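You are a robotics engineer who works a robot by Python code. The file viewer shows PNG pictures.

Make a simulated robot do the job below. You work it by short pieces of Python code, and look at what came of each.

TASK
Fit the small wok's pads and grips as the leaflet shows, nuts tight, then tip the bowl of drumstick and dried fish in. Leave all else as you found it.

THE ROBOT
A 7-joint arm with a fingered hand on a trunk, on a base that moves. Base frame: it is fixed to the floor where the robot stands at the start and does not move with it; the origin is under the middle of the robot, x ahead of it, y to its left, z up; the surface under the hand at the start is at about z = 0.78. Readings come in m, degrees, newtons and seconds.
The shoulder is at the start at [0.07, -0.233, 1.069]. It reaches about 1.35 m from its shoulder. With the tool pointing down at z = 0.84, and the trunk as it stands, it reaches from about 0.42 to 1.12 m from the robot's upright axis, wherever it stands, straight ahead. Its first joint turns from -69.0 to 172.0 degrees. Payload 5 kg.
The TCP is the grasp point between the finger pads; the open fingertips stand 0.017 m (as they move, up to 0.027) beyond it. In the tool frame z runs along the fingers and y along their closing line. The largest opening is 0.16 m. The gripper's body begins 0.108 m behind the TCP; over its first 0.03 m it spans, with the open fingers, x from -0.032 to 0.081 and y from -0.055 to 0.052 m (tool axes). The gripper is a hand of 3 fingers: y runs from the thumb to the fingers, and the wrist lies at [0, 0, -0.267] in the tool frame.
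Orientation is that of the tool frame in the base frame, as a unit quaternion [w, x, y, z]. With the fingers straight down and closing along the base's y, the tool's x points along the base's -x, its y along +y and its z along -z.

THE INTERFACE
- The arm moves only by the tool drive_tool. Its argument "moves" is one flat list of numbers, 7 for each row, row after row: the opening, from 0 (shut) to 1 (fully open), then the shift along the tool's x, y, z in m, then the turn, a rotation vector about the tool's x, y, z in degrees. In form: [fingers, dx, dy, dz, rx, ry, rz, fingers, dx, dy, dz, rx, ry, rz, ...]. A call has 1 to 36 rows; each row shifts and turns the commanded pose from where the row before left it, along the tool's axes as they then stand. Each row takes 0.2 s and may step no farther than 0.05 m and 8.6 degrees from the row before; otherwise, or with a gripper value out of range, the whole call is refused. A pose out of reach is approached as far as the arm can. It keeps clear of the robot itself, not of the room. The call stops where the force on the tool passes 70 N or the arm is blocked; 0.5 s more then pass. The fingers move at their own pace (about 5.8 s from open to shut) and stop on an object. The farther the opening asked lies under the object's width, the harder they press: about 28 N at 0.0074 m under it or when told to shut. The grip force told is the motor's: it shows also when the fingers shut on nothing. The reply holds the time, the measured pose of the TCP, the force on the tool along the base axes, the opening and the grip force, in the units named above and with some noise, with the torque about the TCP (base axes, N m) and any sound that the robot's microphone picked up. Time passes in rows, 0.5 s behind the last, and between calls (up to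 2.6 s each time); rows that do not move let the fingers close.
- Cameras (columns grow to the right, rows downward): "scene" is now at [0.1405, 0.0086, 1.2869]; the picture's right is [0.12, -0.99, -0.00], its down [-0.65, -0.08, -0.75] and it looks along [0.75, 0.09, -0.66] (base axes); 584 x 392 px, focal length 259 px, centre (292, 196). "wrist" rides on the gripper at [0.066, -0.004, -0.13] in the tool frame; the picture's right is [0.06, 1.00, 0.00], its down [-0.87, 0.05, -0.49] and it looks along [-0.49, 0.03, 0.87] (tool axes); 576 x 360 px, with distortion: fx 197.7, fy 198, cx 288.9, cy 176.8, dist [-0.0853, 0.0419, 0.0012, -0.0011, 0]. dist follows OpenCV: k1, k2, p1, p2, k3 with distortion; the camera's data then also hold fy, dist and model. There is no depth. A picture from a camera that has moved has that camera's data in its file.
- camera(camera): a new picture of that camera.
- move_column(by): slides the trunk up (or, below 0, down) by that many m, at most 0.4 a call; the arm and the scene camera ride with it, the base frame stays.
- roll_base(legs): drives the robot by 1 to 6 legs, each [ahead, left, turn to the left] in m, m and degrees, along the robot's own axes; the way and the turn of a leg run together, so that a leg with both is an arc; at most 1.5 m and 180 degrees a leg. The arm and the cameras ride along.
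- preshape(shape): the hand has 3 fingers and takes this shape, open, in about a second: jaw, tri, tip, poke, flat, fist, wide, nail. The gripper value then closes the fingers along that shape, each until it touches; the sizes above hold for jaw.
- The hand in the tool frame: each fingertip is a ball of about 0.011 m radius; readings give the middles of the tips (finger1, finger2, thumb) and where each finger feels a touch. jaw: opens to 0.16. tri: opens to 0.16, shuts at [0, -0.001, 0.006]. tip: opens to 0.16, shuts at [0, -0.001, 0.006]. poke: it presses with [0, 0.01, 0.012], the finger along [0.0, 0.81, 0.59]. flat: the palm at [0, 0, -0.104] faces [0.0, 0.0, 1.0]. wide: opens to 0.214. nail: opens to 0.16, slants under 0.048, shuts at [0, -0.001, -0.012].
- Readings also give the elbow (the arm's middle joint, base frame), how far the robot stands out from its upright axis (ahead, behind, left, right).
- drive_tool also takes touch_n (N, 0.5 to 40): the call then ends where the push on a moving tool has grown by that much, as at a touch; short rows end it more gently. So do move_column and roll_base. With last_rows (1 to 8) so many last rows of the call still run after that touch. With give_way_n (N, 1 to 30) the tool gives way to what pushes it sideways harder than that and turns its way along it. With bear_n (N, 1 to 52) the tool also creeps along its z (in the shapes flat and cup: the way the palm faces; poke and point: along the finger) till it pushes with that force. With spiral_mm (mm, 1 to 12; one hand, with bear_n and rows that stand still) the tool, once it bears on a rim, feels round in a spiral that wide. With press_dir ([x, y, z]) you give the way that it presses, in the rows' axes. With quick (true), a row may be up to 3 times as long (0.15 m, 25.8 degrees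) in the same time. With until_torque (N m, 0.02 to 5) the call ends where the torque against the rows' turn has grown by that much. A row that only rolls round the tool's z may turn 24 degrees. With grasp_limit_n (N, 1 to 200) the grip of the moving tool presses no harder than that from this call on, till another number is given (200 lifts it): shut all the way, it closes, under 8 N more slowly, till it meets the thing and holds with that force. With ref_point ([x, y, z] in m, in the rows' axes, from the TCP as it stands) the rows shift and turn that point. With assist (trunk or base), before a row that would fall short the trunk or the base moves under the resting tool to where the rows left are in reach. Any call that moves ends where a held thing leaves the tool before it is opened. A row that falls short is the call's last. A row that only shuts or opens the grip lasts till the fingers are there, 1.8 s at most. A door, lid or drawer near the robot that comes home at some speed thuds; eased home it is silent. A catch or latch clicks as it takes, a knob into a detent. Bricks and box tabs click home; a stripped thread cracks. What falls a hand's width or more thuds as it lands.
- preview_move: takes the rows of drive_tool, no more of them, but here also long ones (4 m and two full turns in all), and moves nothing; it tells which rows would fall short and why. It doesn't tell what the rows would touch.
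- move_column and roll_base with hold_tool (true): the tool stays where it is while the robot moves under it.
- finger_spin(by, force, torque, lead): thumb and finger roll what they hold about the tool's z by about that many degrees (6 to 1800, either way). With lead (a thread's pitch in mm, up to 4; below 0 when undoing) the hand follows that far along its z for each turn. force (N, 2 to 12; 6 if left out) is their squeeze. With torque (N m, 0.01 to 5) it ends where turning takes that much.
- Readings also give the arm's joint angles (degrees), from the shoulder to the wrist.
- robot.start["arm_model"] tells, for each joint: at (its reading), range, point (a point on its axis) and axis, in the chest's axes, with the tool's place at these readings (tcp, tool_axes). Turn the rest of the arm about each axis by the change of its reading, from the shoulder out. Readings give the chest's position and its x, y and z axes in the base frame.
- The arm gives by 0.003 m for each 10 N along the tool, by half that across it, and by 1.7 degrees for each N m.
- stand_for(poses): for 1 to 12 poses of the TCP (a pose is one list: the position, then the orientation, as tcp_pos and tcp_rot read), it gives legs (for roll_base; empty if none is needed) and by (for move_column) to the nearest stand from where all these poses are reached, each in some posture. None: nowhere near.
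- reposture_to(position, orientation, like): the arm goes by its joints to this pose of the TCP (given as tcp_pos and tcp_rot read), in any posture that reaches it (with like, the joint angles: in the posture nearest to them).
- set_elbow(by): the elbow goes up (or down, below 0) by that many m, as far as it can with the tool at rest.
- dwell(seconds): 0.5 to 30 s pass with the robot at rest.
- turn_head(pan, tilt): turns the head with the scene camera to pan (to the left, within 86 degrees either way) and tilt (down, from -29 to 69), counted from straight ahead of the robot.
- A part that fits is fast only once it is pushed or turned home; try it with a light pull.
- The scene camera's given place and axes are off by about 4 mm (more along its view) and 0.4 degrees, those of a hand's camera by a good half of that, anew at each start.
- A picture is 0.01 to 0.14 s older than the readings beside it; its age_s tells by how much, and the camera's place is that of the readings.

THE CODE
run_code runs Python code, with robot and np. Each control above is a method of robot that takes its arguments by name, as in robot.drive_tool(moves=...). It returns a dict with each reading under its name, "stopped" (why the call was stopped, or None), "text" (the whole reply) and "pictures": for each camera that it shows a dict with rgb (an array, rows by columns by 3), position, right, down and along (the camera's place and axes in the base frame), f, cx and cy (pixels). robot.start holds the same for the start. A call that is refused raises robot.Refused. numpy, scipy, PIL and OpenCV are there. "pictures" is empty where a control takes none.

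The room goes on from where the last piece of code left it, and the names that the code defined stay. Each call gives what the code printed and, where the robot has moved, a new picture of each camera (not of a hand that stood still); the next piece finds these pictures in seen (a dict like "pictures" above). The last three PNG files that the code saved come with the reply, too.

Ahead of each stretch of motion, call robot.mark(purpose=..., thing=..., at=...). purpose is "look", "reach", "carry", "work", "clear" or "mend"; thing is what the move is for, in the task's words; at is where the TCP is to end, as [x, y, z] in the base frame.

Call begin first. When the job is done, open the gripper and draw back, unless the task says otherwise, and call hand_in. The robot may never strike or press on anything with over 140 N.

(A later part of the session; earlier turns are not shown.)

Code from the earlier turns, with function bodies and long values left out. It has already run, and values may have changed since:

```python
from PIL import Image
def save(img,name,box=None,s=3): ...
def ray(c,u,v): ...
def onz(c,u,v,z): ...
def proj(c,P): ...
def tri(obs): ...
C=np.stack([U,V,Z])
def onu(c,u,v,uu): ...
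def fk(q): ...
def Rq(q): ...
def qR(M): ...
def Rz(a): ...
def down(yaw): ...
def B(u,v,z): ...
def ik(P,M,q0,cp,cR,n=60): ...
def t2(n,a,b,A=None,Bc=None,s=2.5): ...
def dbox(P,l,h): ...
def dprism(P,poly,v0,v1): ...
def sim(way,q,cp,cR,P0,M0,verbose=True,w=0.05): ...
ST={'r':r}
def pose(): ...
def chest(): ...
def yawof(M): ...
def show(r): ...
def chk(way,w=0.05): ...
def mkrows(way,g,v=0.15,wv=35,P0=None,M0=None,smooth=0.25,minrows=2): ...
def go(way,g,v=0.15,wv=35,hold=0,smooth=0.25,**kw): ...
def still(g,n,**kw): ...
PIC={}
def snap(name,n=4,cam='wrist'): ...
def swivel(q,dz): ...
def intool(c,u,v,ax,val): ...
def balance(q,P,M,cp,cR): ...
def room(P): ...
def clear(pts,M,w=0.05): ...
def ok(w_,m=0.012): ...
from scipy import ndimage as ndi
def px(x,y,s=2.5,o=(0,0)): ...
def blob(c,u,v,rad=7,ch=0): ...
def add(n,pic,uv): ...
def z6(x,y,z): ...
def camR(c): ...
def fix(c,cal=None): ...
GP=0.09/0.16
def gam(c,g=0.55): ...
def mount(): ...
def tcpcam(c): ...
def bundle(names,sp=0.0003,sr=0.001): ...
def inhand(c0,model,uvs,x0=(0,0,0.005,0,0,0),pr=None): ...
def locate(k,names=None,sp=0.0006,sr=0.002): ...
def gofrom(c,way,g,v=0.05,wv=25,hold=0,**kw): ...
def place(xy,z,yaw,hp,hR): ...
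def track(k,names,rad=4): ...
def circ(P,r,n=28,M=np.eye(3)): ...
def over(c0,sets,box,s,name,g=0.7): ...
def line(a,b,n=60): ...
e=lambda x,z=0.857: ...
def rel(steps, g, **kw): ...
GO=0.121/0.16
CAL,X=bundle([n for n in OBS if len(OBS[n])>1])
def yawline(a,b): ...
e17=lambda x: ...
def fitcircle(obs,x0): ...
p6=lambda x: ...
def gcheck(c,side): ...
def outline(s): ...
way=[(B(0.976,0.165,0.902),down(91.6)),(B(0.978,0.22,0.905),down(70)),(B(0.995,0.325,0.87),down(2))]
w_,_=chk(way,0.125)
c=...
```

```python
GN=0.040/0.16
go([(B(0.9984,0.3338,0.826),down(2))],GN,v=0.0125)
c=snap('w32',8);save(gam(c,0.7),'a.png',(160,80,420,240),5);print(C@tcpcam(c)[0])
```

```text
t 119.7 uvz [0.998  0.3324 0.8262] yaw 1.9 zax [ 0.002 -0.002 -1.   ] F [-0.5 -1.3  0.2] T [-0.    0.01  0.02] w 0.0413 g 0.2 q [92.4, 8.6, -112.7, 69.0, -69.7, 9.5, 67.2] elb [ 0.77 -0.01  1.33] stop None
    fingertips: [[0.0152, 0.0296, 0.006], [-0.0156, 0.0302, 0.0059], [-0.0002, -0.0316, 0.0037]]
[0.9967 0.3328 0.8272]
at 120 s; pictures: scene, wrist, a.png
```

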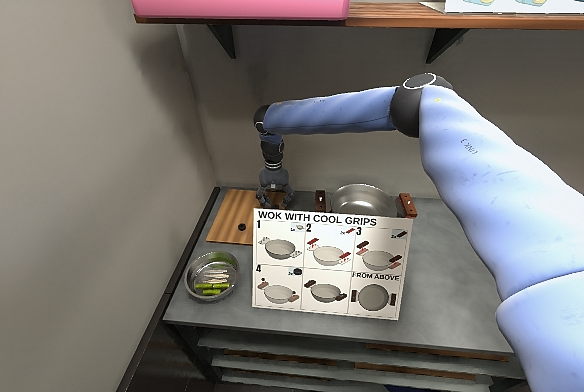

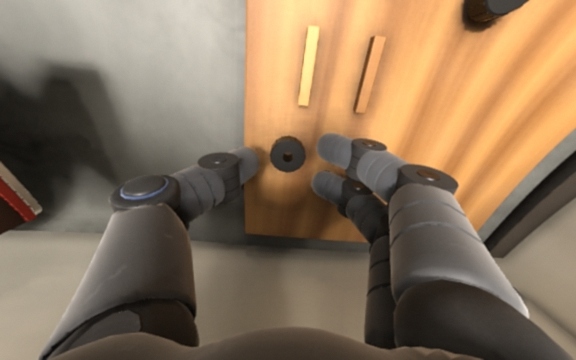

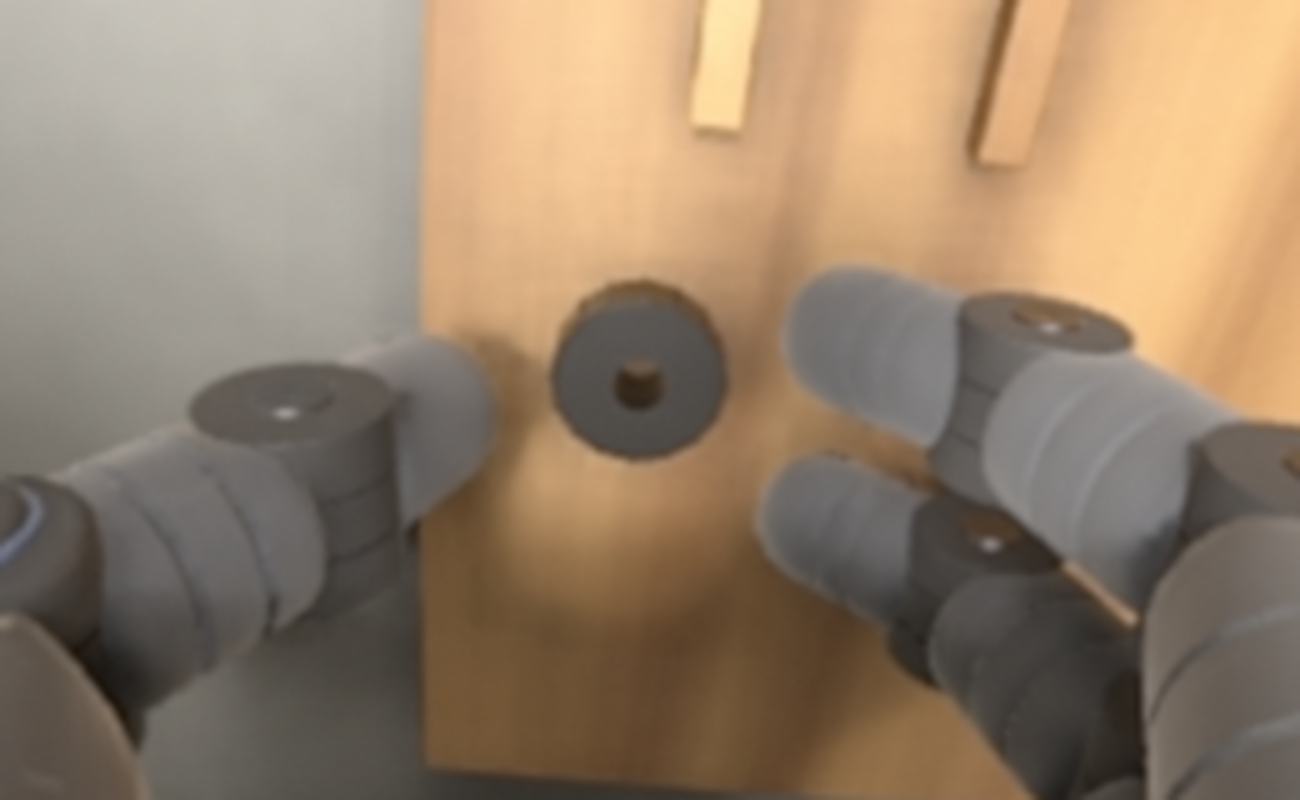

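```python
add('n2','w32',px(639,382,5,(160,80)))
c32=locate('w32',sp=0.0008);print(C@tcpcam(c32)[0])
r=gofrom(c32,[(B(0.9984,0.3320,0.8103),down(2))],GN,v=0.03,touch_n=3)
if not r['stopped']:
    still(0.0,3,grasp_limit_n=6)
c=snap('w33',8);save(gam(c,0.7),'a.png',(220,110,360,220),9);print(C@tcpcam(c)[0])
```

```text
locate w32 1 [ 0.1  1.8  0.1 -0.8  0.1  0. ] rms px 0.060795877077799466
[0.9984 0.3331 0.8281]
t 121.4 uvz [0.9979 0.3325 0.8101] yaw 2.0 zax [-0.007  0.003 -1.   ] F [-0.2  0.   1.6] T [ 0.01 -0.02  0.01] w 0.0416 g 0.0 q [91.6, 8.1, -113.9, 67.8, -68.5, 10.2, 66.8] elb [ 0.78 -0.01  1.32] stop stopped in row 4: the force on the tool changed by as much as was asked; the commanded pose now lies on the row's line, as far along as the tool got
    fingertips: [[0.0152, 0.0296, 0.006], [-0.0156, 0.0302, 0.0059], [-0.0002, -0.0316, 0.0037]]
    touch: [-, [-0.0179, 0.0293, 0.0187], -]
    stopped in row 4: the force on the tool changed by as much as was asked; the commanded pose now lies on the row's line, as far along as the tool got
[0.9964 0.3322 0.8096]
at 121 s; pictures: scene, wrist, a.png
```

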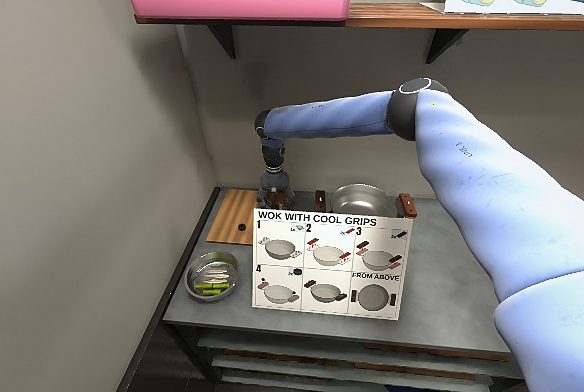

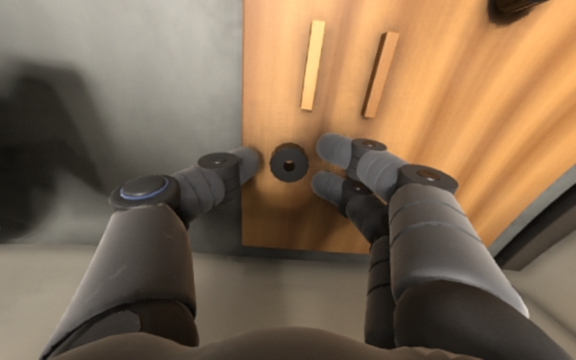

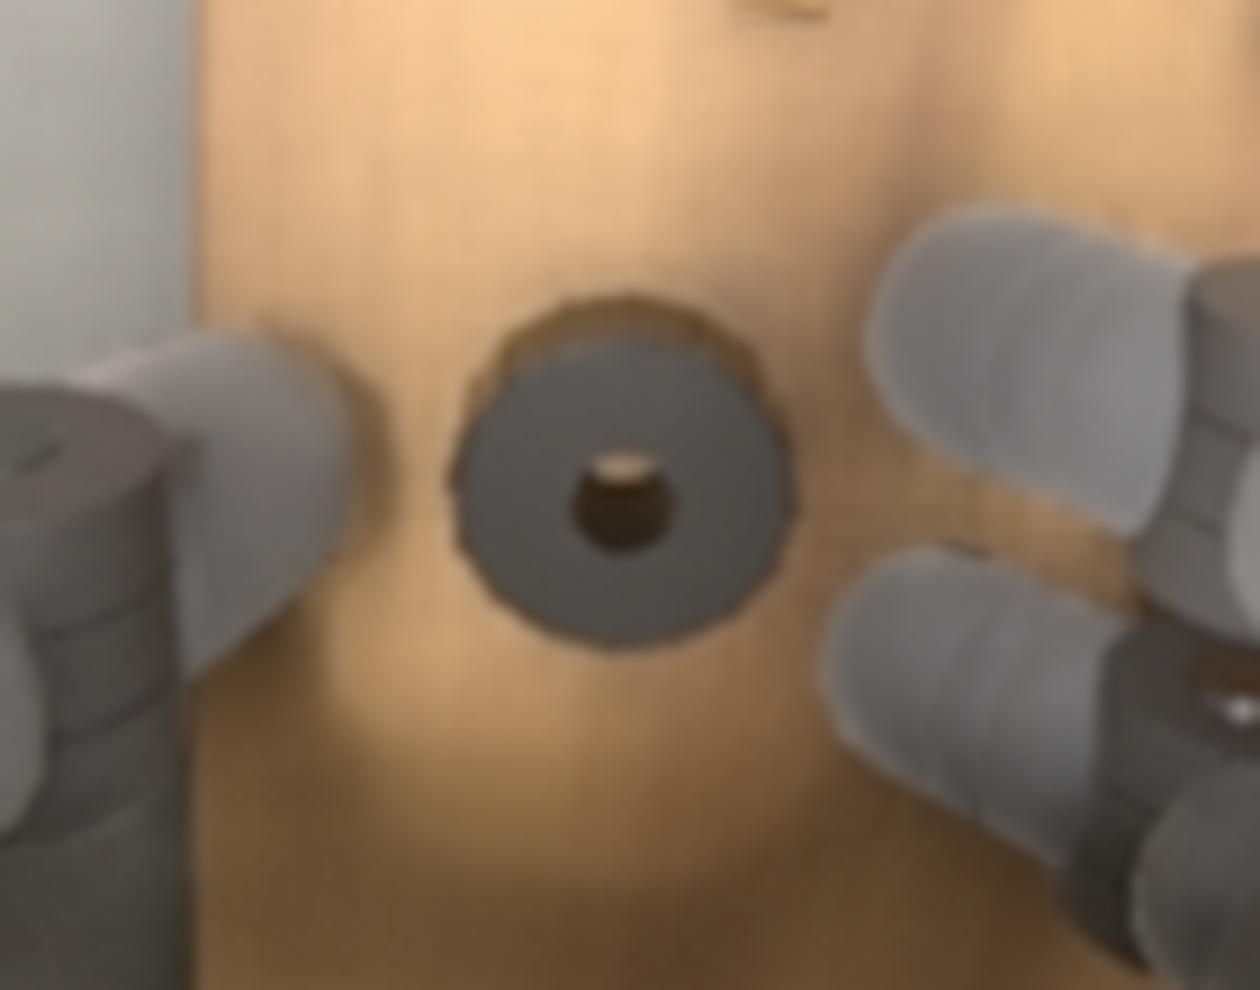

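```python
rel([(0,0,0.0007)]+[(0,0,0)]*5,0.0,grasp_limit_n=6)
c=snap('w34',8);save(gam(c,0.7),'a.png',(220,110,360,220),9);print(C@tcpcam(c)[0])
```

```text
t 124.0 uvz [0.9982 0.3315 0.8111] yaw 2.0 zax [-0.006  0.001 -1.   ] F [-0.2  0.   0.8] T [ 0.   -0.01  0.02] w 0.0187 g 5.2 q [91.7, 8.1, -113.9, 67.8, -68.6, 10.2, 66.8] elb [ 0.78 -0.01  1.32] stop None
    mean force: [0.28, -0.09, 0.47]
    fingertips: [[0.015, 0.0188, 0.0061], [-0.0148, 0.0187, 0.0056], [0.0007, -0.0208, 0.0048]]
    touch: [[0.0091, 0.0125, 0.0056], [-0.0086, 0.0123, 0.0069], [0.0019, -0.0121, 0.0057]]
[0.9975 0.3333 0.8109]
at 124 s; pictures: scene, wrist, a.png
```

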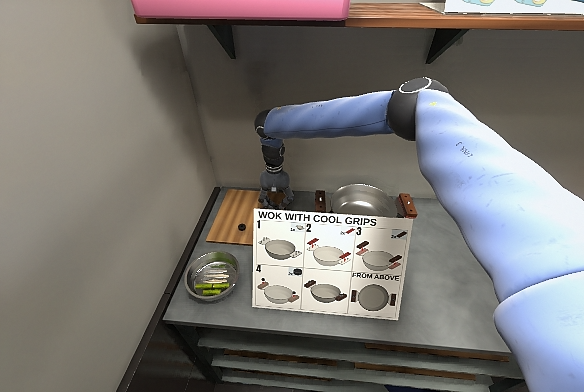

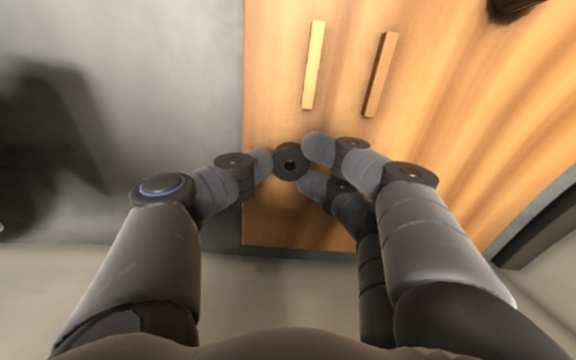

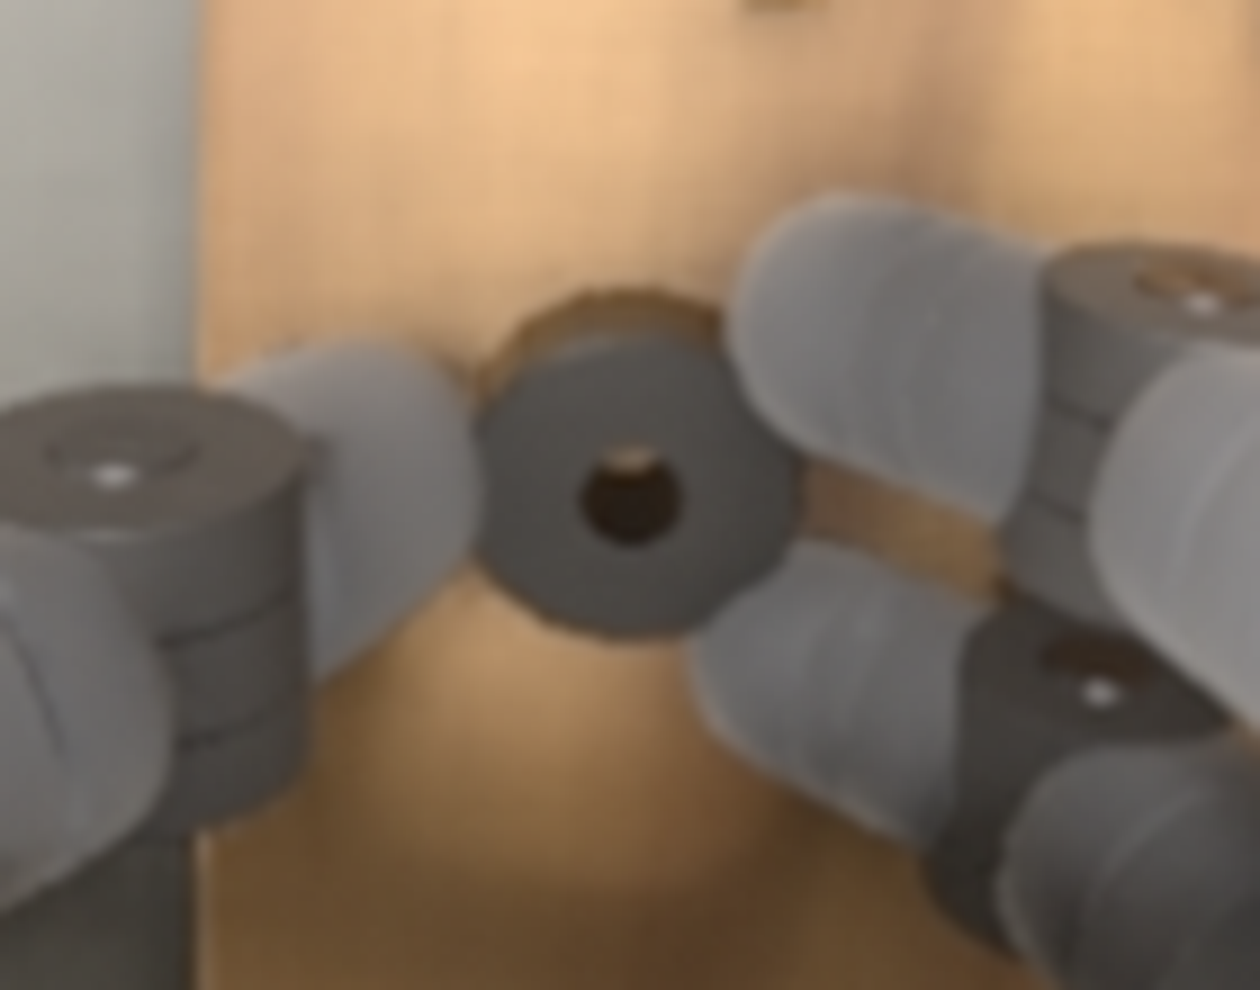

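```python
robot.mark(purpose="carry",thing="first nut to the left stud",at=list(B(0.977,0.157,0.909)))
way=[(B(0.998,0.330,0.84),down(2)),(B(0.997,0.25,0.915),down(2)),(B(0.995,0.1572,0.920),down(2))]
w_,_=chk(way,0.03)
if ok(w_,0.015):
    r=go(way,0.0,v=0.08,hold=3)
    c=snap('w35',10);save(gam(c,0.7),'a.png',(210,50,370,200),7);print(C@tcpcam(c)[0])
```

```text
[0.998 0.33  0.84 ] [  93.    9. -113.   69.  -70.   11.   67.] e0.0001 elb [ 0.78 -0.01  1.34] {}
[0.997 0.25  0.915] [  99.   17. -112.   78.  -73.   12.   66.] e0.0000 elb [ 0.77 -0.1   1.39] {'shelf': (0.047, 'fore')}
[0.995 0.157 0.92 ] [ 100.   26. -113.   84.  -72.   11.   64.] e0.0000 elb [ 0.75 -0.18  1.4 ] {'shelf': (0.045, 'fore')}
t 128.1 uvz [0.9961 0.1573 0.9204] yaw 2.0 zax [ 0.  0. -1.] F [-0.5 -0.1 -0.4] T [-0.04  0.02 -0.02] w 0.0175 g 6.3 q [102.5, 25.0, -116.6, 85.1, -69.7, 12.6, 65.3] elb [ 0.75 -0.17  1.42] stop None
    mean force: [0.1, -0.24, -0.02]
    fingertips: [[0.015, 0.0188, 0.0061], [-0.0148, 0.0187, 0.0056], [0.0001, -0.0217, 0.005]]
    touch: [[0.0089, 0.0123, 0.006], [-0.0091, 0.012, 0.0065], [0.0025, -0.0124, 0.0047]]
[0.9947 0.1581 0.9207]
at 128 s; pictures: scene, wrist, a.png
```

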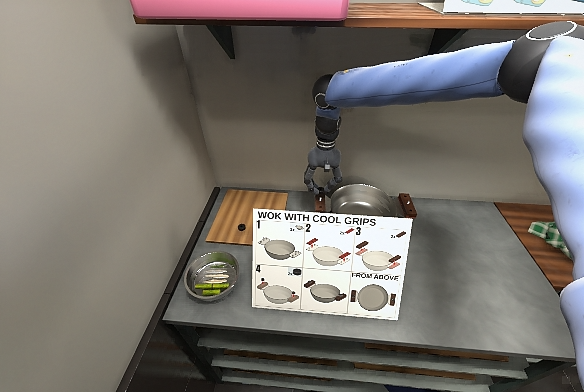

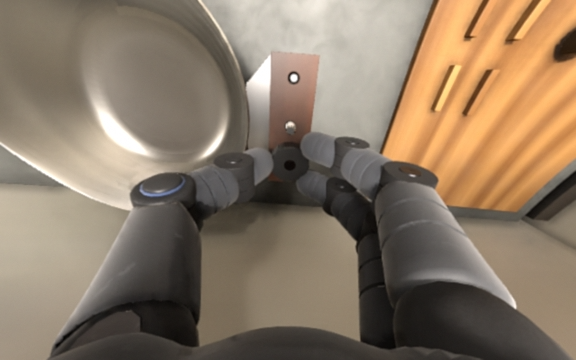

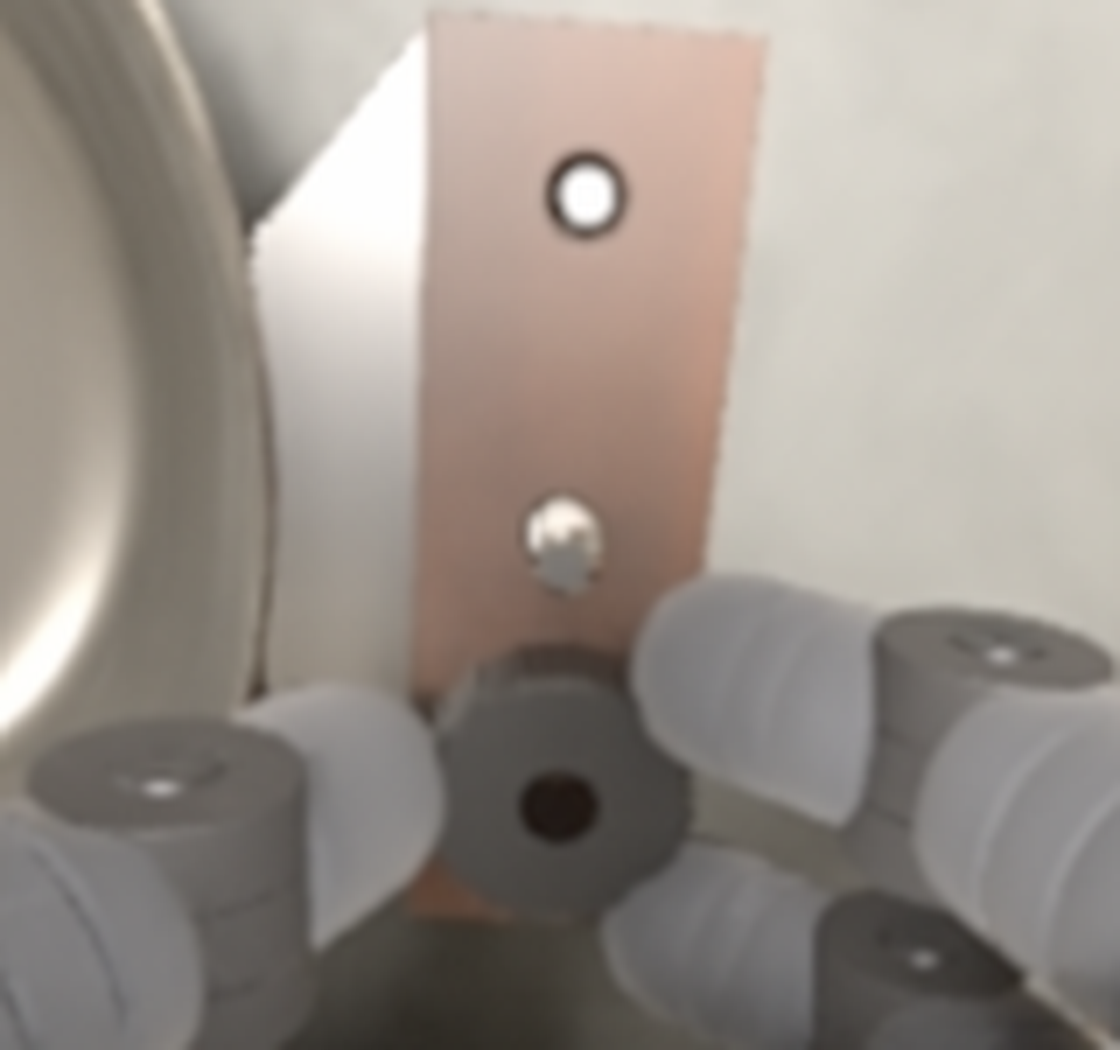

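```python
p7=lambda x:px(*x,7,(210,50))
add('Ls','w35',p7((565,568)));add('Lp2','w35',p7((586,195)))
c35=locate('w35',sp=0.001);P,M=tcpcam(c35);print(C@P)
def tool_on(c0,uv,z):
    P,M=tcpcam(c0);c=fix(c0);o=M.T@(c['position']-P);d=M.T@ray(c,*uv);return o+d*(z-o[2])/d[2]
nt=tool_on(c35,p7((559,806)),0.0027);print(nt,tool_on(PIC['w34'],px(631,496,9,(220,110)),0.0027))
ZG=0.878
for n,x in dict(Lg1=(431,12),Lg2=(769,37)).items():
    add(n,'w35',p7(x));X[n]=onz(fix(c35),*p7(x),ZG);print(C@X[n])
def nutsets(c,nt):
    P,M=tcpcam(c);return [np.r_[circ(P+M@nt,0.014,60,M),circ(P+M@nt,0.0043,24,M)],circ(P+M@(nt+[0,0,0.0165]),0.014,60,M)]
over(c35,nutsets(c35,nt)+[circ(X['Ls'],0.0028)],(255,110,325,190),12,'a.png',0.6)
over(PIC['w34'],nutsets(PIC['w34'],nt),(255,110,325,190),12,'b.png',0.6)
```

```text
locate w35 2 [-0.2 -0.1  1.1 -0.2 -0.1 -0.1] rms px 0.2010910469717783
[0.9952 0.1579 0.9197]
[0.0007 0.0019 0.0027] [0.0007 0.002  0.0027]
[0.9225 0.1393 0.878 ]
[0.9212 0.175  0.878 ]
at 128 s; pictures: a.png, b.png
```

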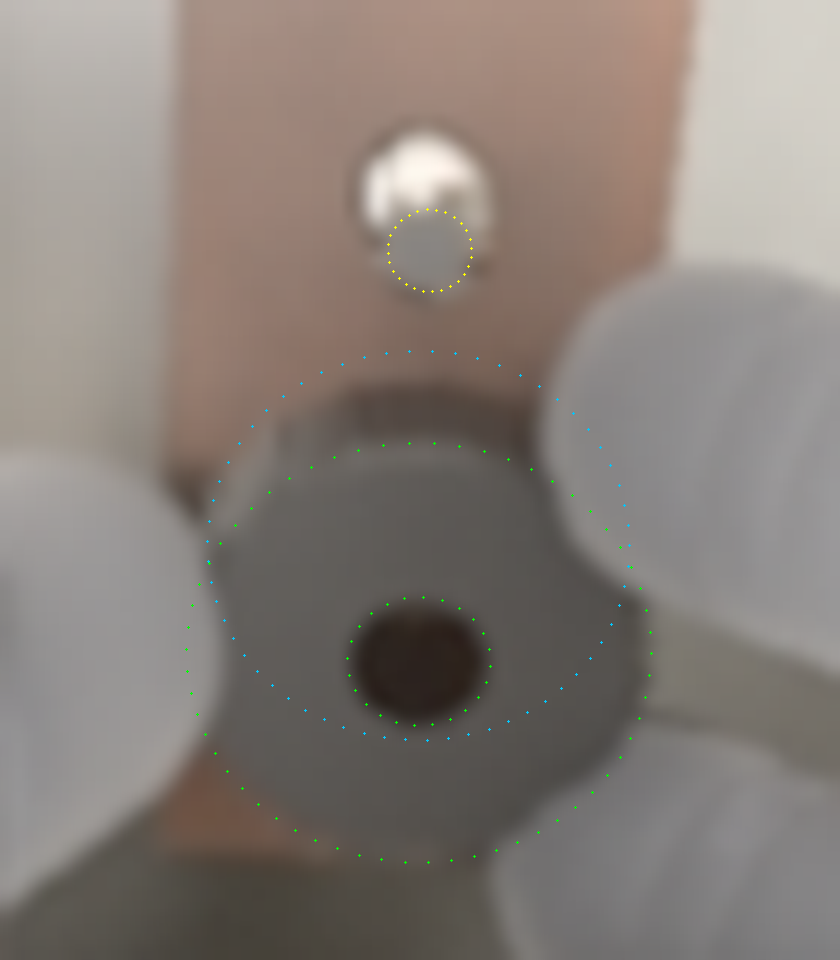

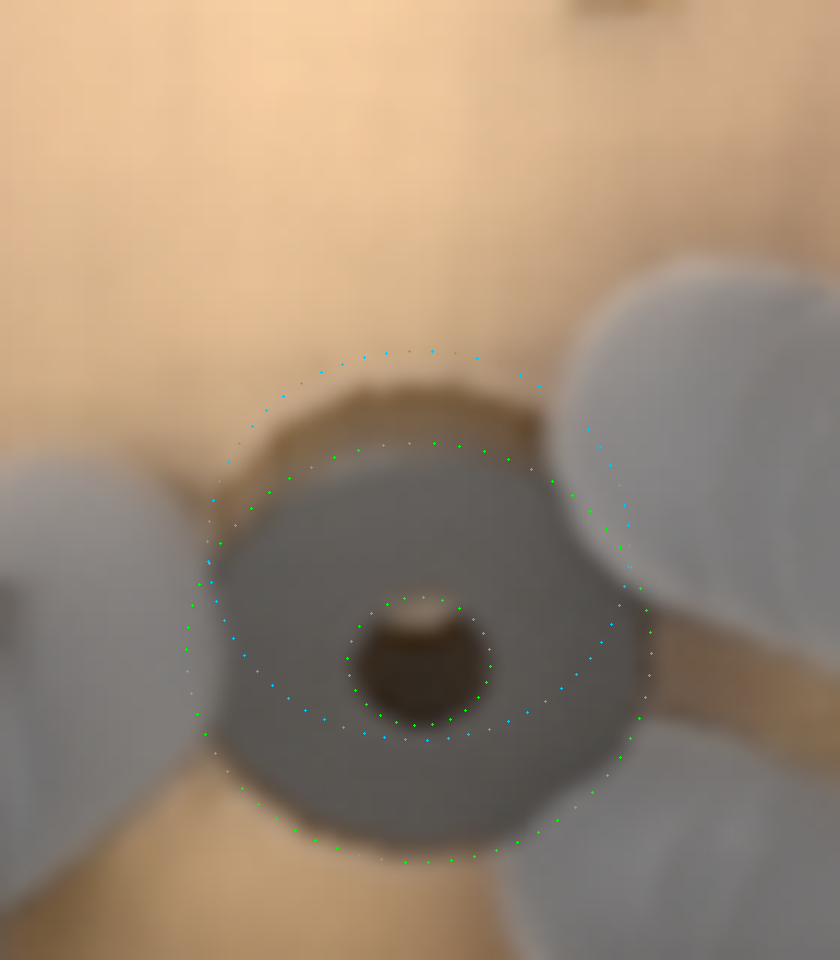

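```python
nb=nt+[0,0,0.0168]
tg=place(X['Ls'],0.8904+0.003,2,nb,np.eye(3));print(C@tg[0])
gofrom(c35,[(tg[0]+[0,0,0.003],tg[1]),tg],0.0,v=0.03,hold=2)
c=snap('w36',10);P,M=tcpcam(c);print(C@P,C@(P+M@nb-X['Ls'])*1000)
over(c,[circ(X['Lp2'],0.003),line(X['Lg1'],X['Lg2'],20)]+nutsets(c,nt),(245,65,345,190),9,'a.png',0.8)
```

```text
[0.9777 0.157  0.9129]
t 129.6 uvz [0.9768 0.1564 0.9129] yaw 2.0 zax [ 0.  0. -1.] F [ 1.2  0.  -0.4] T [-0.03 -0.01  0.04] w 0.0174 g 6.3 q [102.1, 26.1, -116.1, 88.1, -69.6, 11.1, 67.2] elb [ 0.75 -0.18  1.42] stop None
    mean force: [0.24, 0.03, -0.15]
    fingertips: [[0.015, 0.0188, 0.0061], [-0.0148, 0.0187, 0.0056], [0.0001, -0.0217, 0.005]]
    touch: [[0.0092, 0.0123, 0.0059], [-0.0094, 0.0118, 0.0064], [0.0022, -0.0127, 0.0051]]
[0.9753 0.1572 0.9127] [-2.3419  0.2294  2.7979]
at 130 s; pictures: scene, wrist, a.png
```

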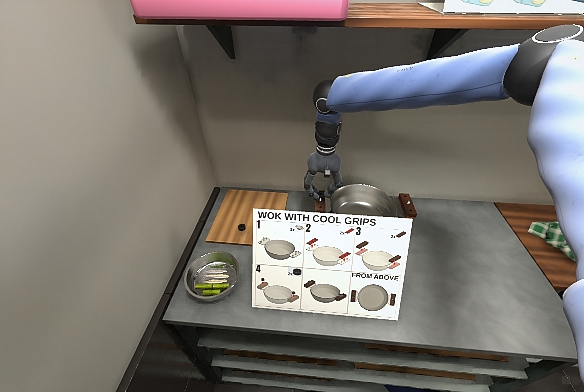

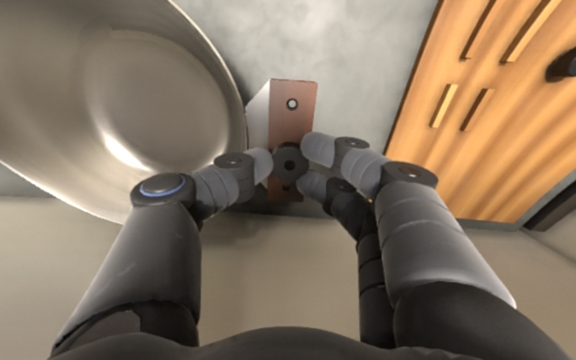

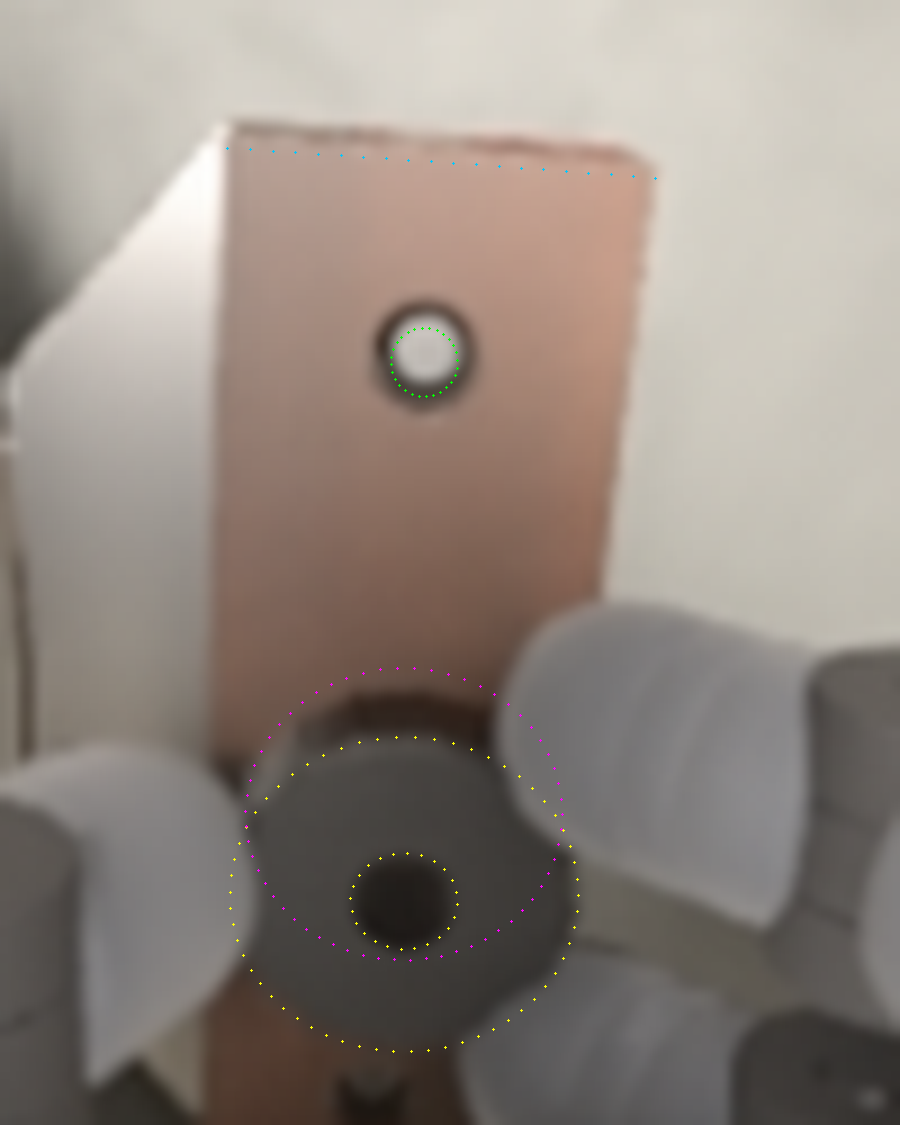

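```python
add('Lp2','w36',px(425,349,9,(245,65)))
c36=locate('w36',sp=0.001);P,M=tcpcam(c36);err=C@(P+M@nb-X['Ls']);print(err*1000)
rel([(-err[0]*0.85,-err[1]*0.85,-0.0005),(0,0,-0.001)]+[(0,0,-0.0012)]*12,0.0,touch_n=2)
c=snap('w37',10);P,M=tcpcam(c);print(C@P,C@(P+M@nb-X['Ls'])*1000)
over(c,[circ(X['Lp2'],0.003),line(X['Lg1'],X['Lg2'],20)]+nutsets(c,nt),(245,65,345,190),9,'a.png',0.7)
```

```text
locate w36 1 [-0.1  1.   0.3 -0.5 -0.  -0. ] rms px 0.037180673098353254
[-1.2905  0.2471  3.0722]
t 132.3 uvz [0.9778 0.1562 0.9024] yaw 2.0 zax [ 0.  0. -1.] F [-1.1  1.5 -2.8] T [ 0.01  0.02 -0.02] w 0.0175 g 5.8 q [101.4, 26.0, -116.2, 87.6, -69.2, 10.6, 66.9] elb [ 0.75 -0.18  1.4 ] stop stopped in row 11: the force on the tool changed by as much as was asked; the commanded pose now lies on the row's line, as far along as the tool got
    fingertips: [[0.015, 0.0188, 0.0061], [-0.0148, 0.0187, 0.0056], [0.0001, -0.0217, 0.005]]
    touch: [[0.0084, 0.0118, 0.0058], [-0.0089, 0.012, 0.0053], [0.0024, -0.0121, 0.0052]]
    stopped in row 11: the force on the tool changed by as much as was asked; the commanded pose now lies on the row's line, as far along as the tool got
[0.9763 0.1573 0.9027] [-1.3286  0.4051 -7.1937]
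at 132 s; pictures: scene, wrist, a.png
```

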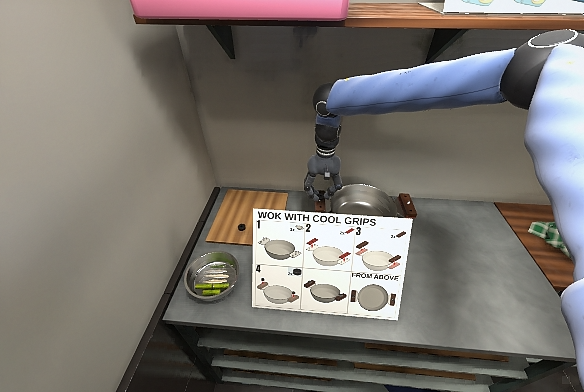

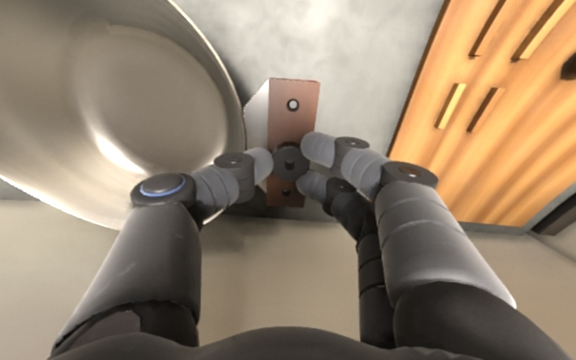

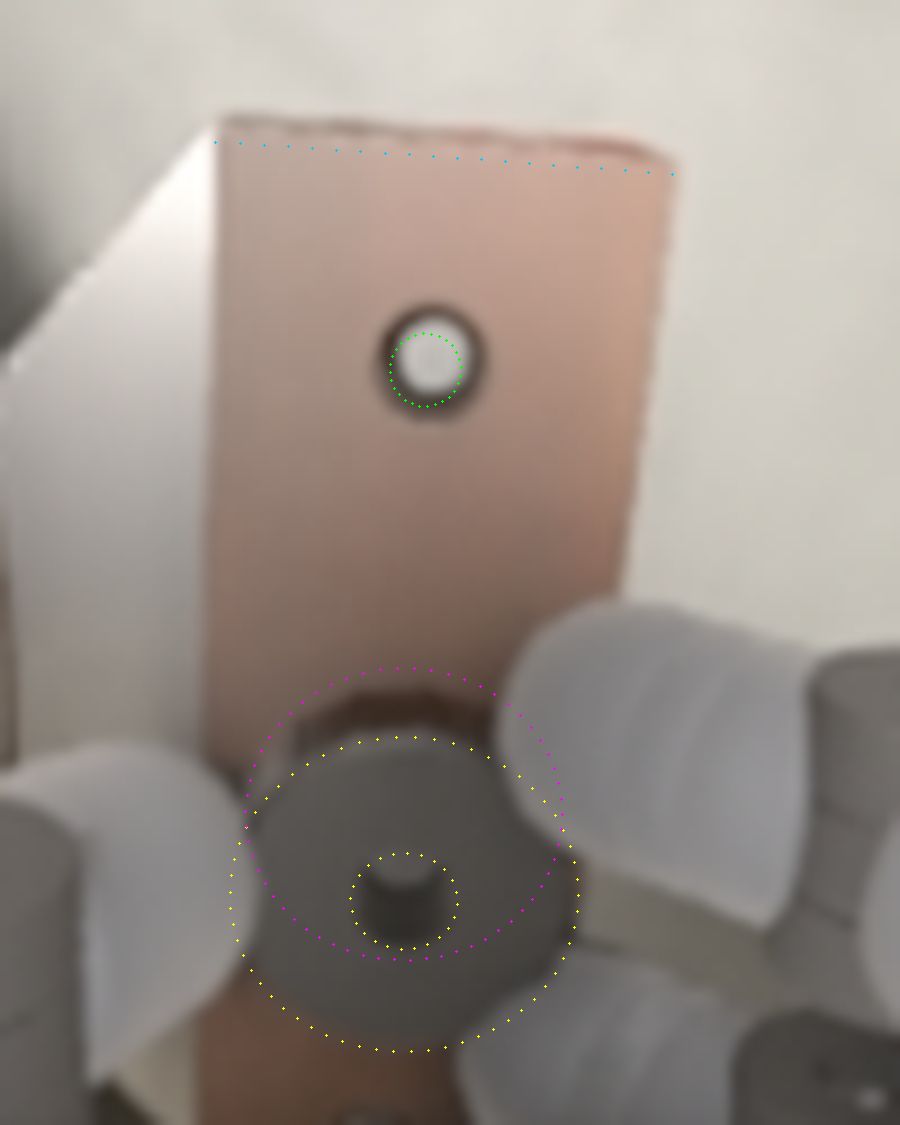

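```python
robot.mark(purpose="work",thing="first nut, screw it down",at=list(B(0.977,0.157,0.8975)))
show(robot.finger_spin(by=360,force=6,lead=1.25))
c=snap('w38',10);P,M=tcpcam(c);print(C@P,C@(P+M@nb-X['Ls'])*1000)
over(c,[circ(X['Lp2'],0.003),line(X['Lg1'],X['Lg2'],20)]+nutsets(c,nt),(245,65,345,190),9,'a.png',0.7)
```

```text
t 155.2 uvz [0.9795 0.1596 0.8999] yaw 1.6 zax [-0.008 -0.002 -1.   ] F [-0.  -0.7  0.2] T [0.03 0.04 0.01] w 0.0262 g 0.0 q [89.5, 28.1, -96.1, 83.8, -84.0, 0.2, 61.7] elb [ 0.75 -0.2   1.31] stop None
    mean force: [0.09, -0.11, 0.36]
    fingertips: [[0.0152, 0.0238, 0.0056], [-0.0157, 0.0219, 0.0061], [-0.0007, -0.0268, 0.0051]]
    touch: [-, -, [0.0005, -0.0153, 0.0051]]
    fingers rolled: 360.0
    strokes: 4
[0.9789 0.1599 0.9014] [ 1.099   2.9143 -8.5744]
at 155 s; pictures: scene, wrist, a.png
```

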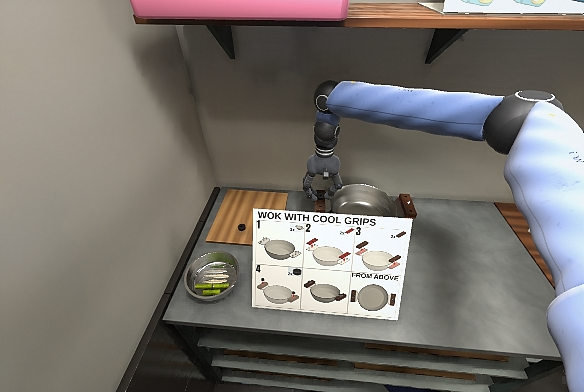

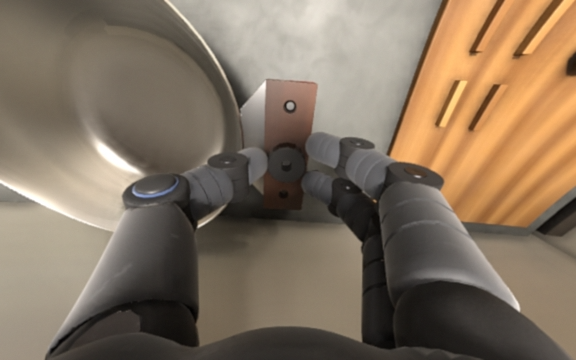

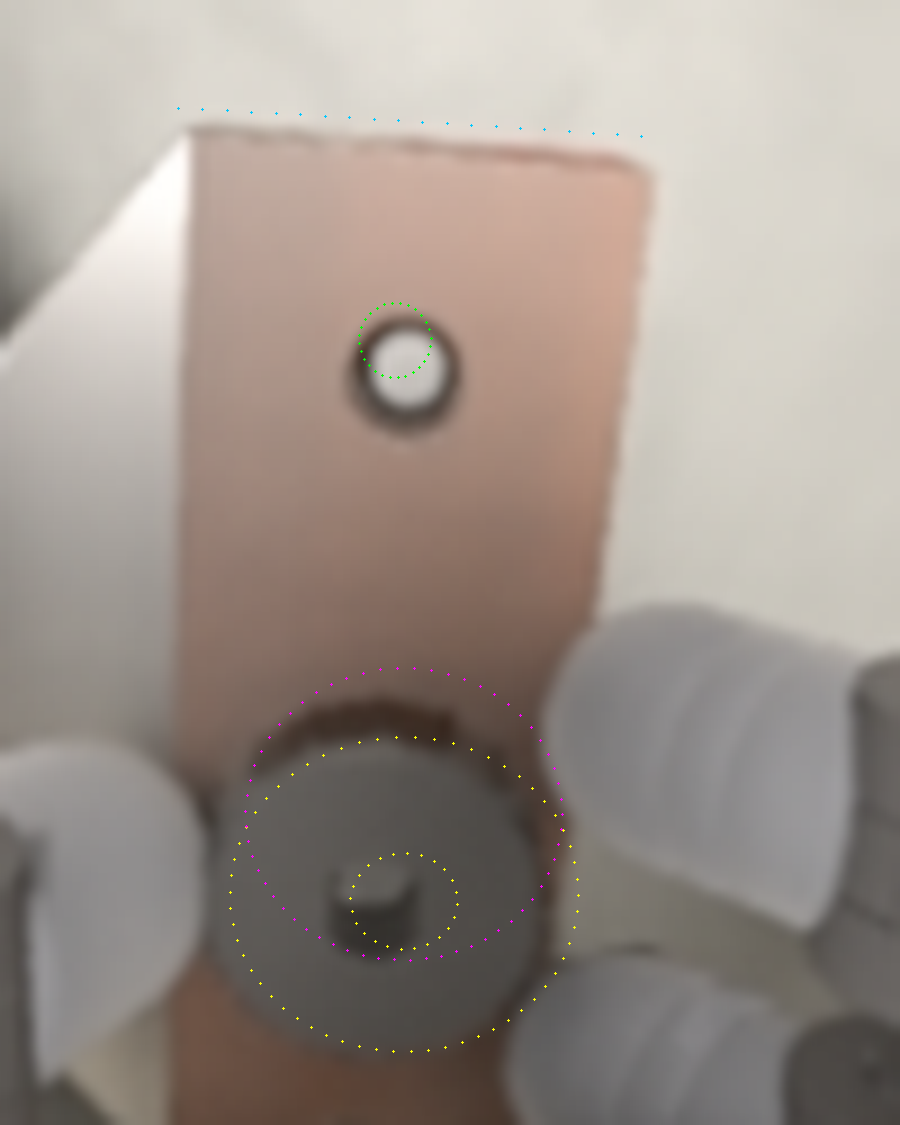

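```python
snap('w38',40)
def zoomn(c,cx,cy,h=12,s=28):
    k=np.arange(-h*s,h*s)/s;Xg,Yg=np.meshgrid(cx+k,cy+k)
    I=ndi.map_coordinates(c['rgb'].mean(2),[Yg,Xg],order=3);I=np.clip((I-I.min())/(np.percentile(I,90)*1.3-I.min()),0,1)*255
    I=np.dstack([I]*3).astype(np.uint8);I[h*s,::6]=(0,255,0);I[::6,h*s]=(0,255,0);return I
Image.fromarray(np.hstack([zoomn(PIC['w37'],*px(404,902,9,(245,65))),zoomn(PIC['w38'],*px(377,910,9,(245,65)))])).save('a.png')
```

```text
at 155 s; pictures: a.png
```

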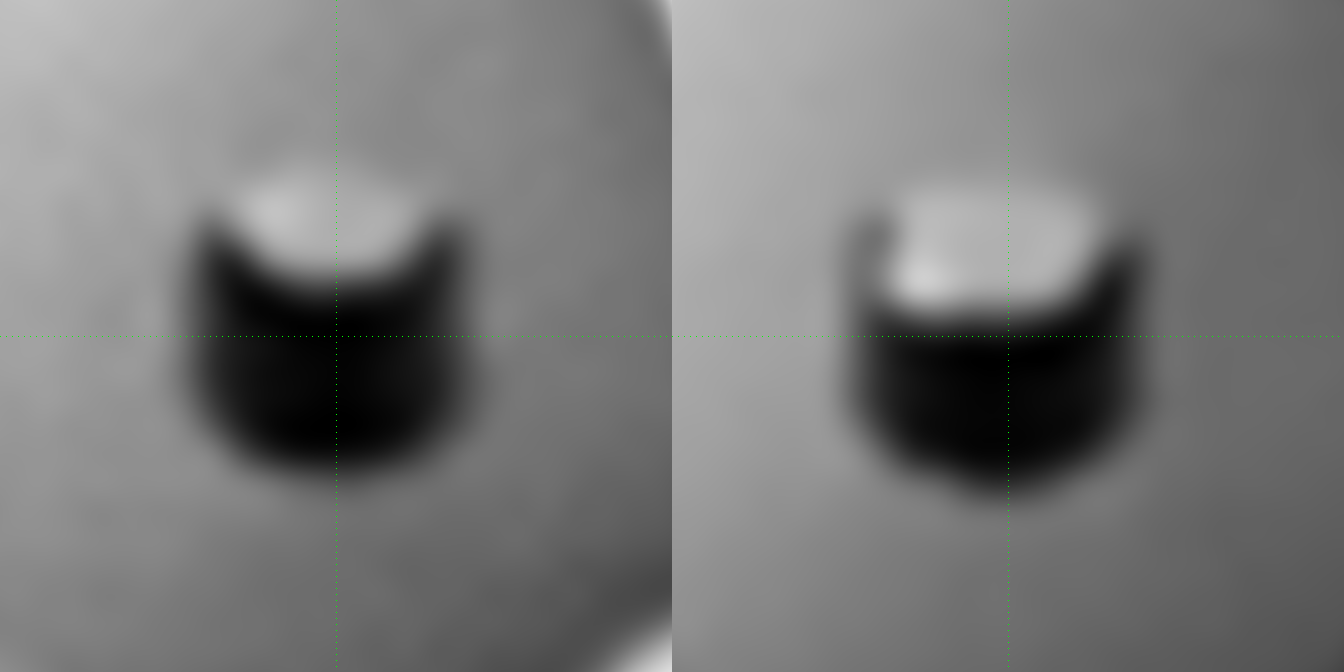

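```python
show(robot.finger_spin(by=1440,force=6,lead=1.0,torque=0.15))
c=snap('w39',30);P,M=tcpcam(c);print(C@P,C@(P+M@nb-X['Ls'])*1000)
over(c,[circ(X['Lp2'],0.003),line(X['Lg1'],X['Lg2'],20)]+nutsets(c,nt),(235,55,355,215),7,'a.png',0.7)
```

```text
t 219.3 uvz [0.9818 0.1581 0.8977] yaw 21.4 zax [-0.013 -0.001 -1.   ] F [ 0.7 -0.5  0.3] T [-0.02  0.   -0.02] w 0.0276 g 0.1 q [89.5, 27.9, -96.3, 83.2, -83.8, 0.6, 41.5] elb [ 0.75 -0.2   1.31] stop None
    mean force: [-0.35, 0.09, -0.19]
    fingertips: [[0.0152, 0.0238, 0.0056], [-0.016, 0.0231, 0.0066], [-0.0007, -0.0268, 0.0051]]
    fingers rolled: 880.0
    strokes: 10
[0.9796 0.1593 0.8986] [  1.0367   1.9907 -11.2908]
at 219 s; pictures: scene, wrist, a.png
```

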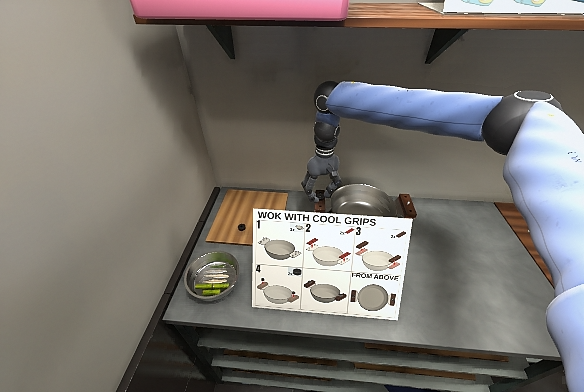

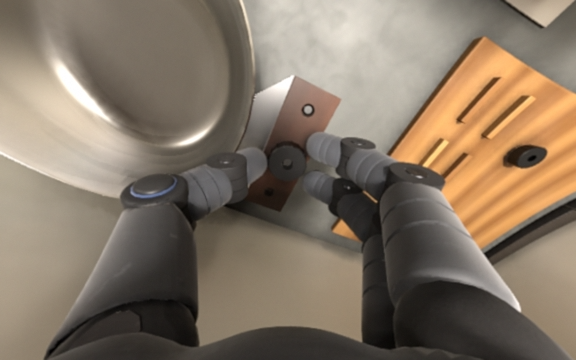

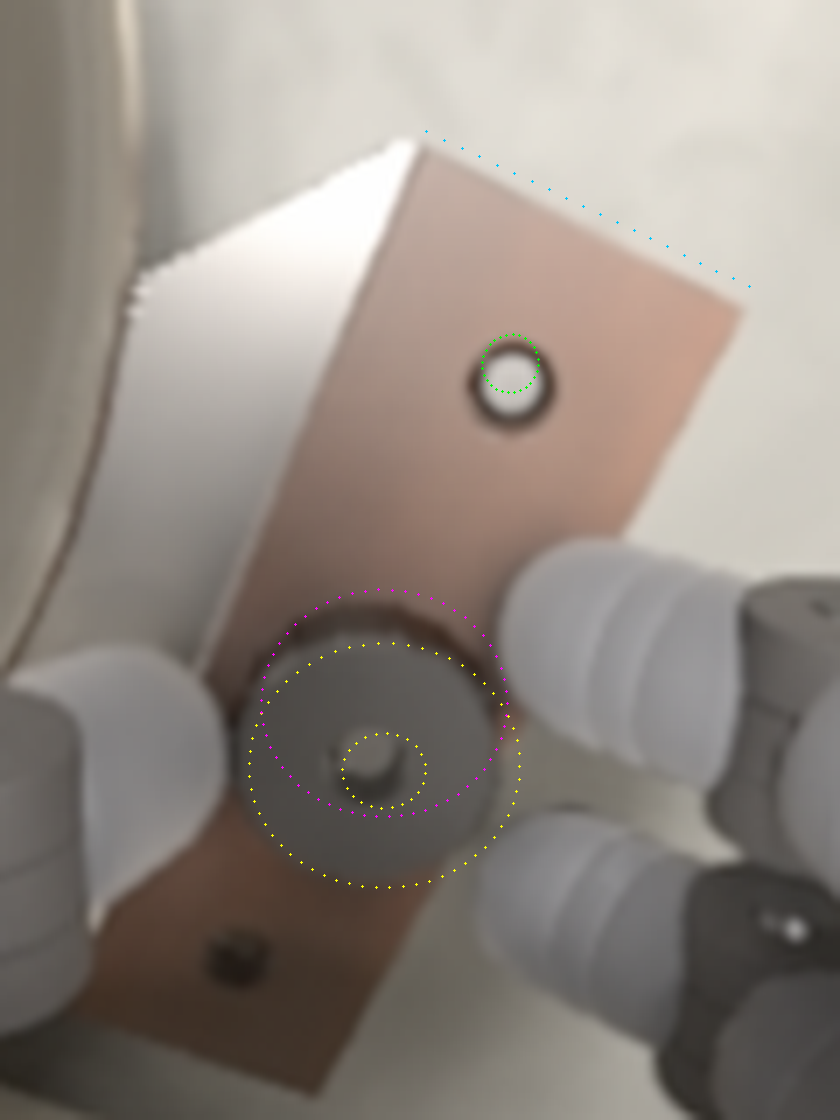

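```python
print(ST['r']['text']);print([k for k in ST['r']])
Image.fromarray(np.hstack([zoomn(PIC['w38'],*px(377,910,9,(245,65))),zoomn(PIC['w39'],*px(368,764,7,(235,55)))])).save('a.png')
```

```text
t: 219.3
tcp_pos: [0.9683, -0.2263, 0.8977]
tcp_rot: [-0.006, 0.008, 1.0, 0.002]
force: [0.5, -0.7, 0.3]
mean force: [-0.35, 0.09, -0.19]
wrist_torque: [-0.02, 0.01, -0.02]
width: 0.0276
gripper_force: 0.1
shape: tip
fingertips: [[0.0152, 0.0238, 0.0056], [-0.016, 0.0231, 0.0066], [-0.0007, -0.0268, 0.0051]]
joint angles: [89.5, 27.9, -96.3, 83.2, -83.8, 0.6, 41.5]
elbow: [0.6215, -0.4657, 1.3139]
trunk travel left (down, up): [-0.711, 0.229]
robot x, y, heading: [0.1718, 0.128, -14.8]
stands out: [0.929, 0.28, 0.28, 0.556]
chest position: [0.181, 0.1249, 1.3209]
chest axes: [[0.967, -0.2546, -0.0054], [0.2547, 0.967, 0.0033], [0.0044, -0.0046, 1.0]]
head pan, tilt: [-2.9, 42.0]
fingers rolled: 880.0
strokes: 10
['stopped', 'text', 't', 'tcp_pos', 'tcp_rot', 'force', 'mean force', 'wrist_torque', 'width', 'gripper_force', 'shape', 'fingertips', 'joint angles', 'elbow', 'trunk travel left (down, up)', 'robot x, y, heading', 'stands out', 'chest position', 'chest axes', 'head pan, tilt', 'fingers rolled', 'strokes', 'pictures']
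at 219 s; pictures: a.png
```

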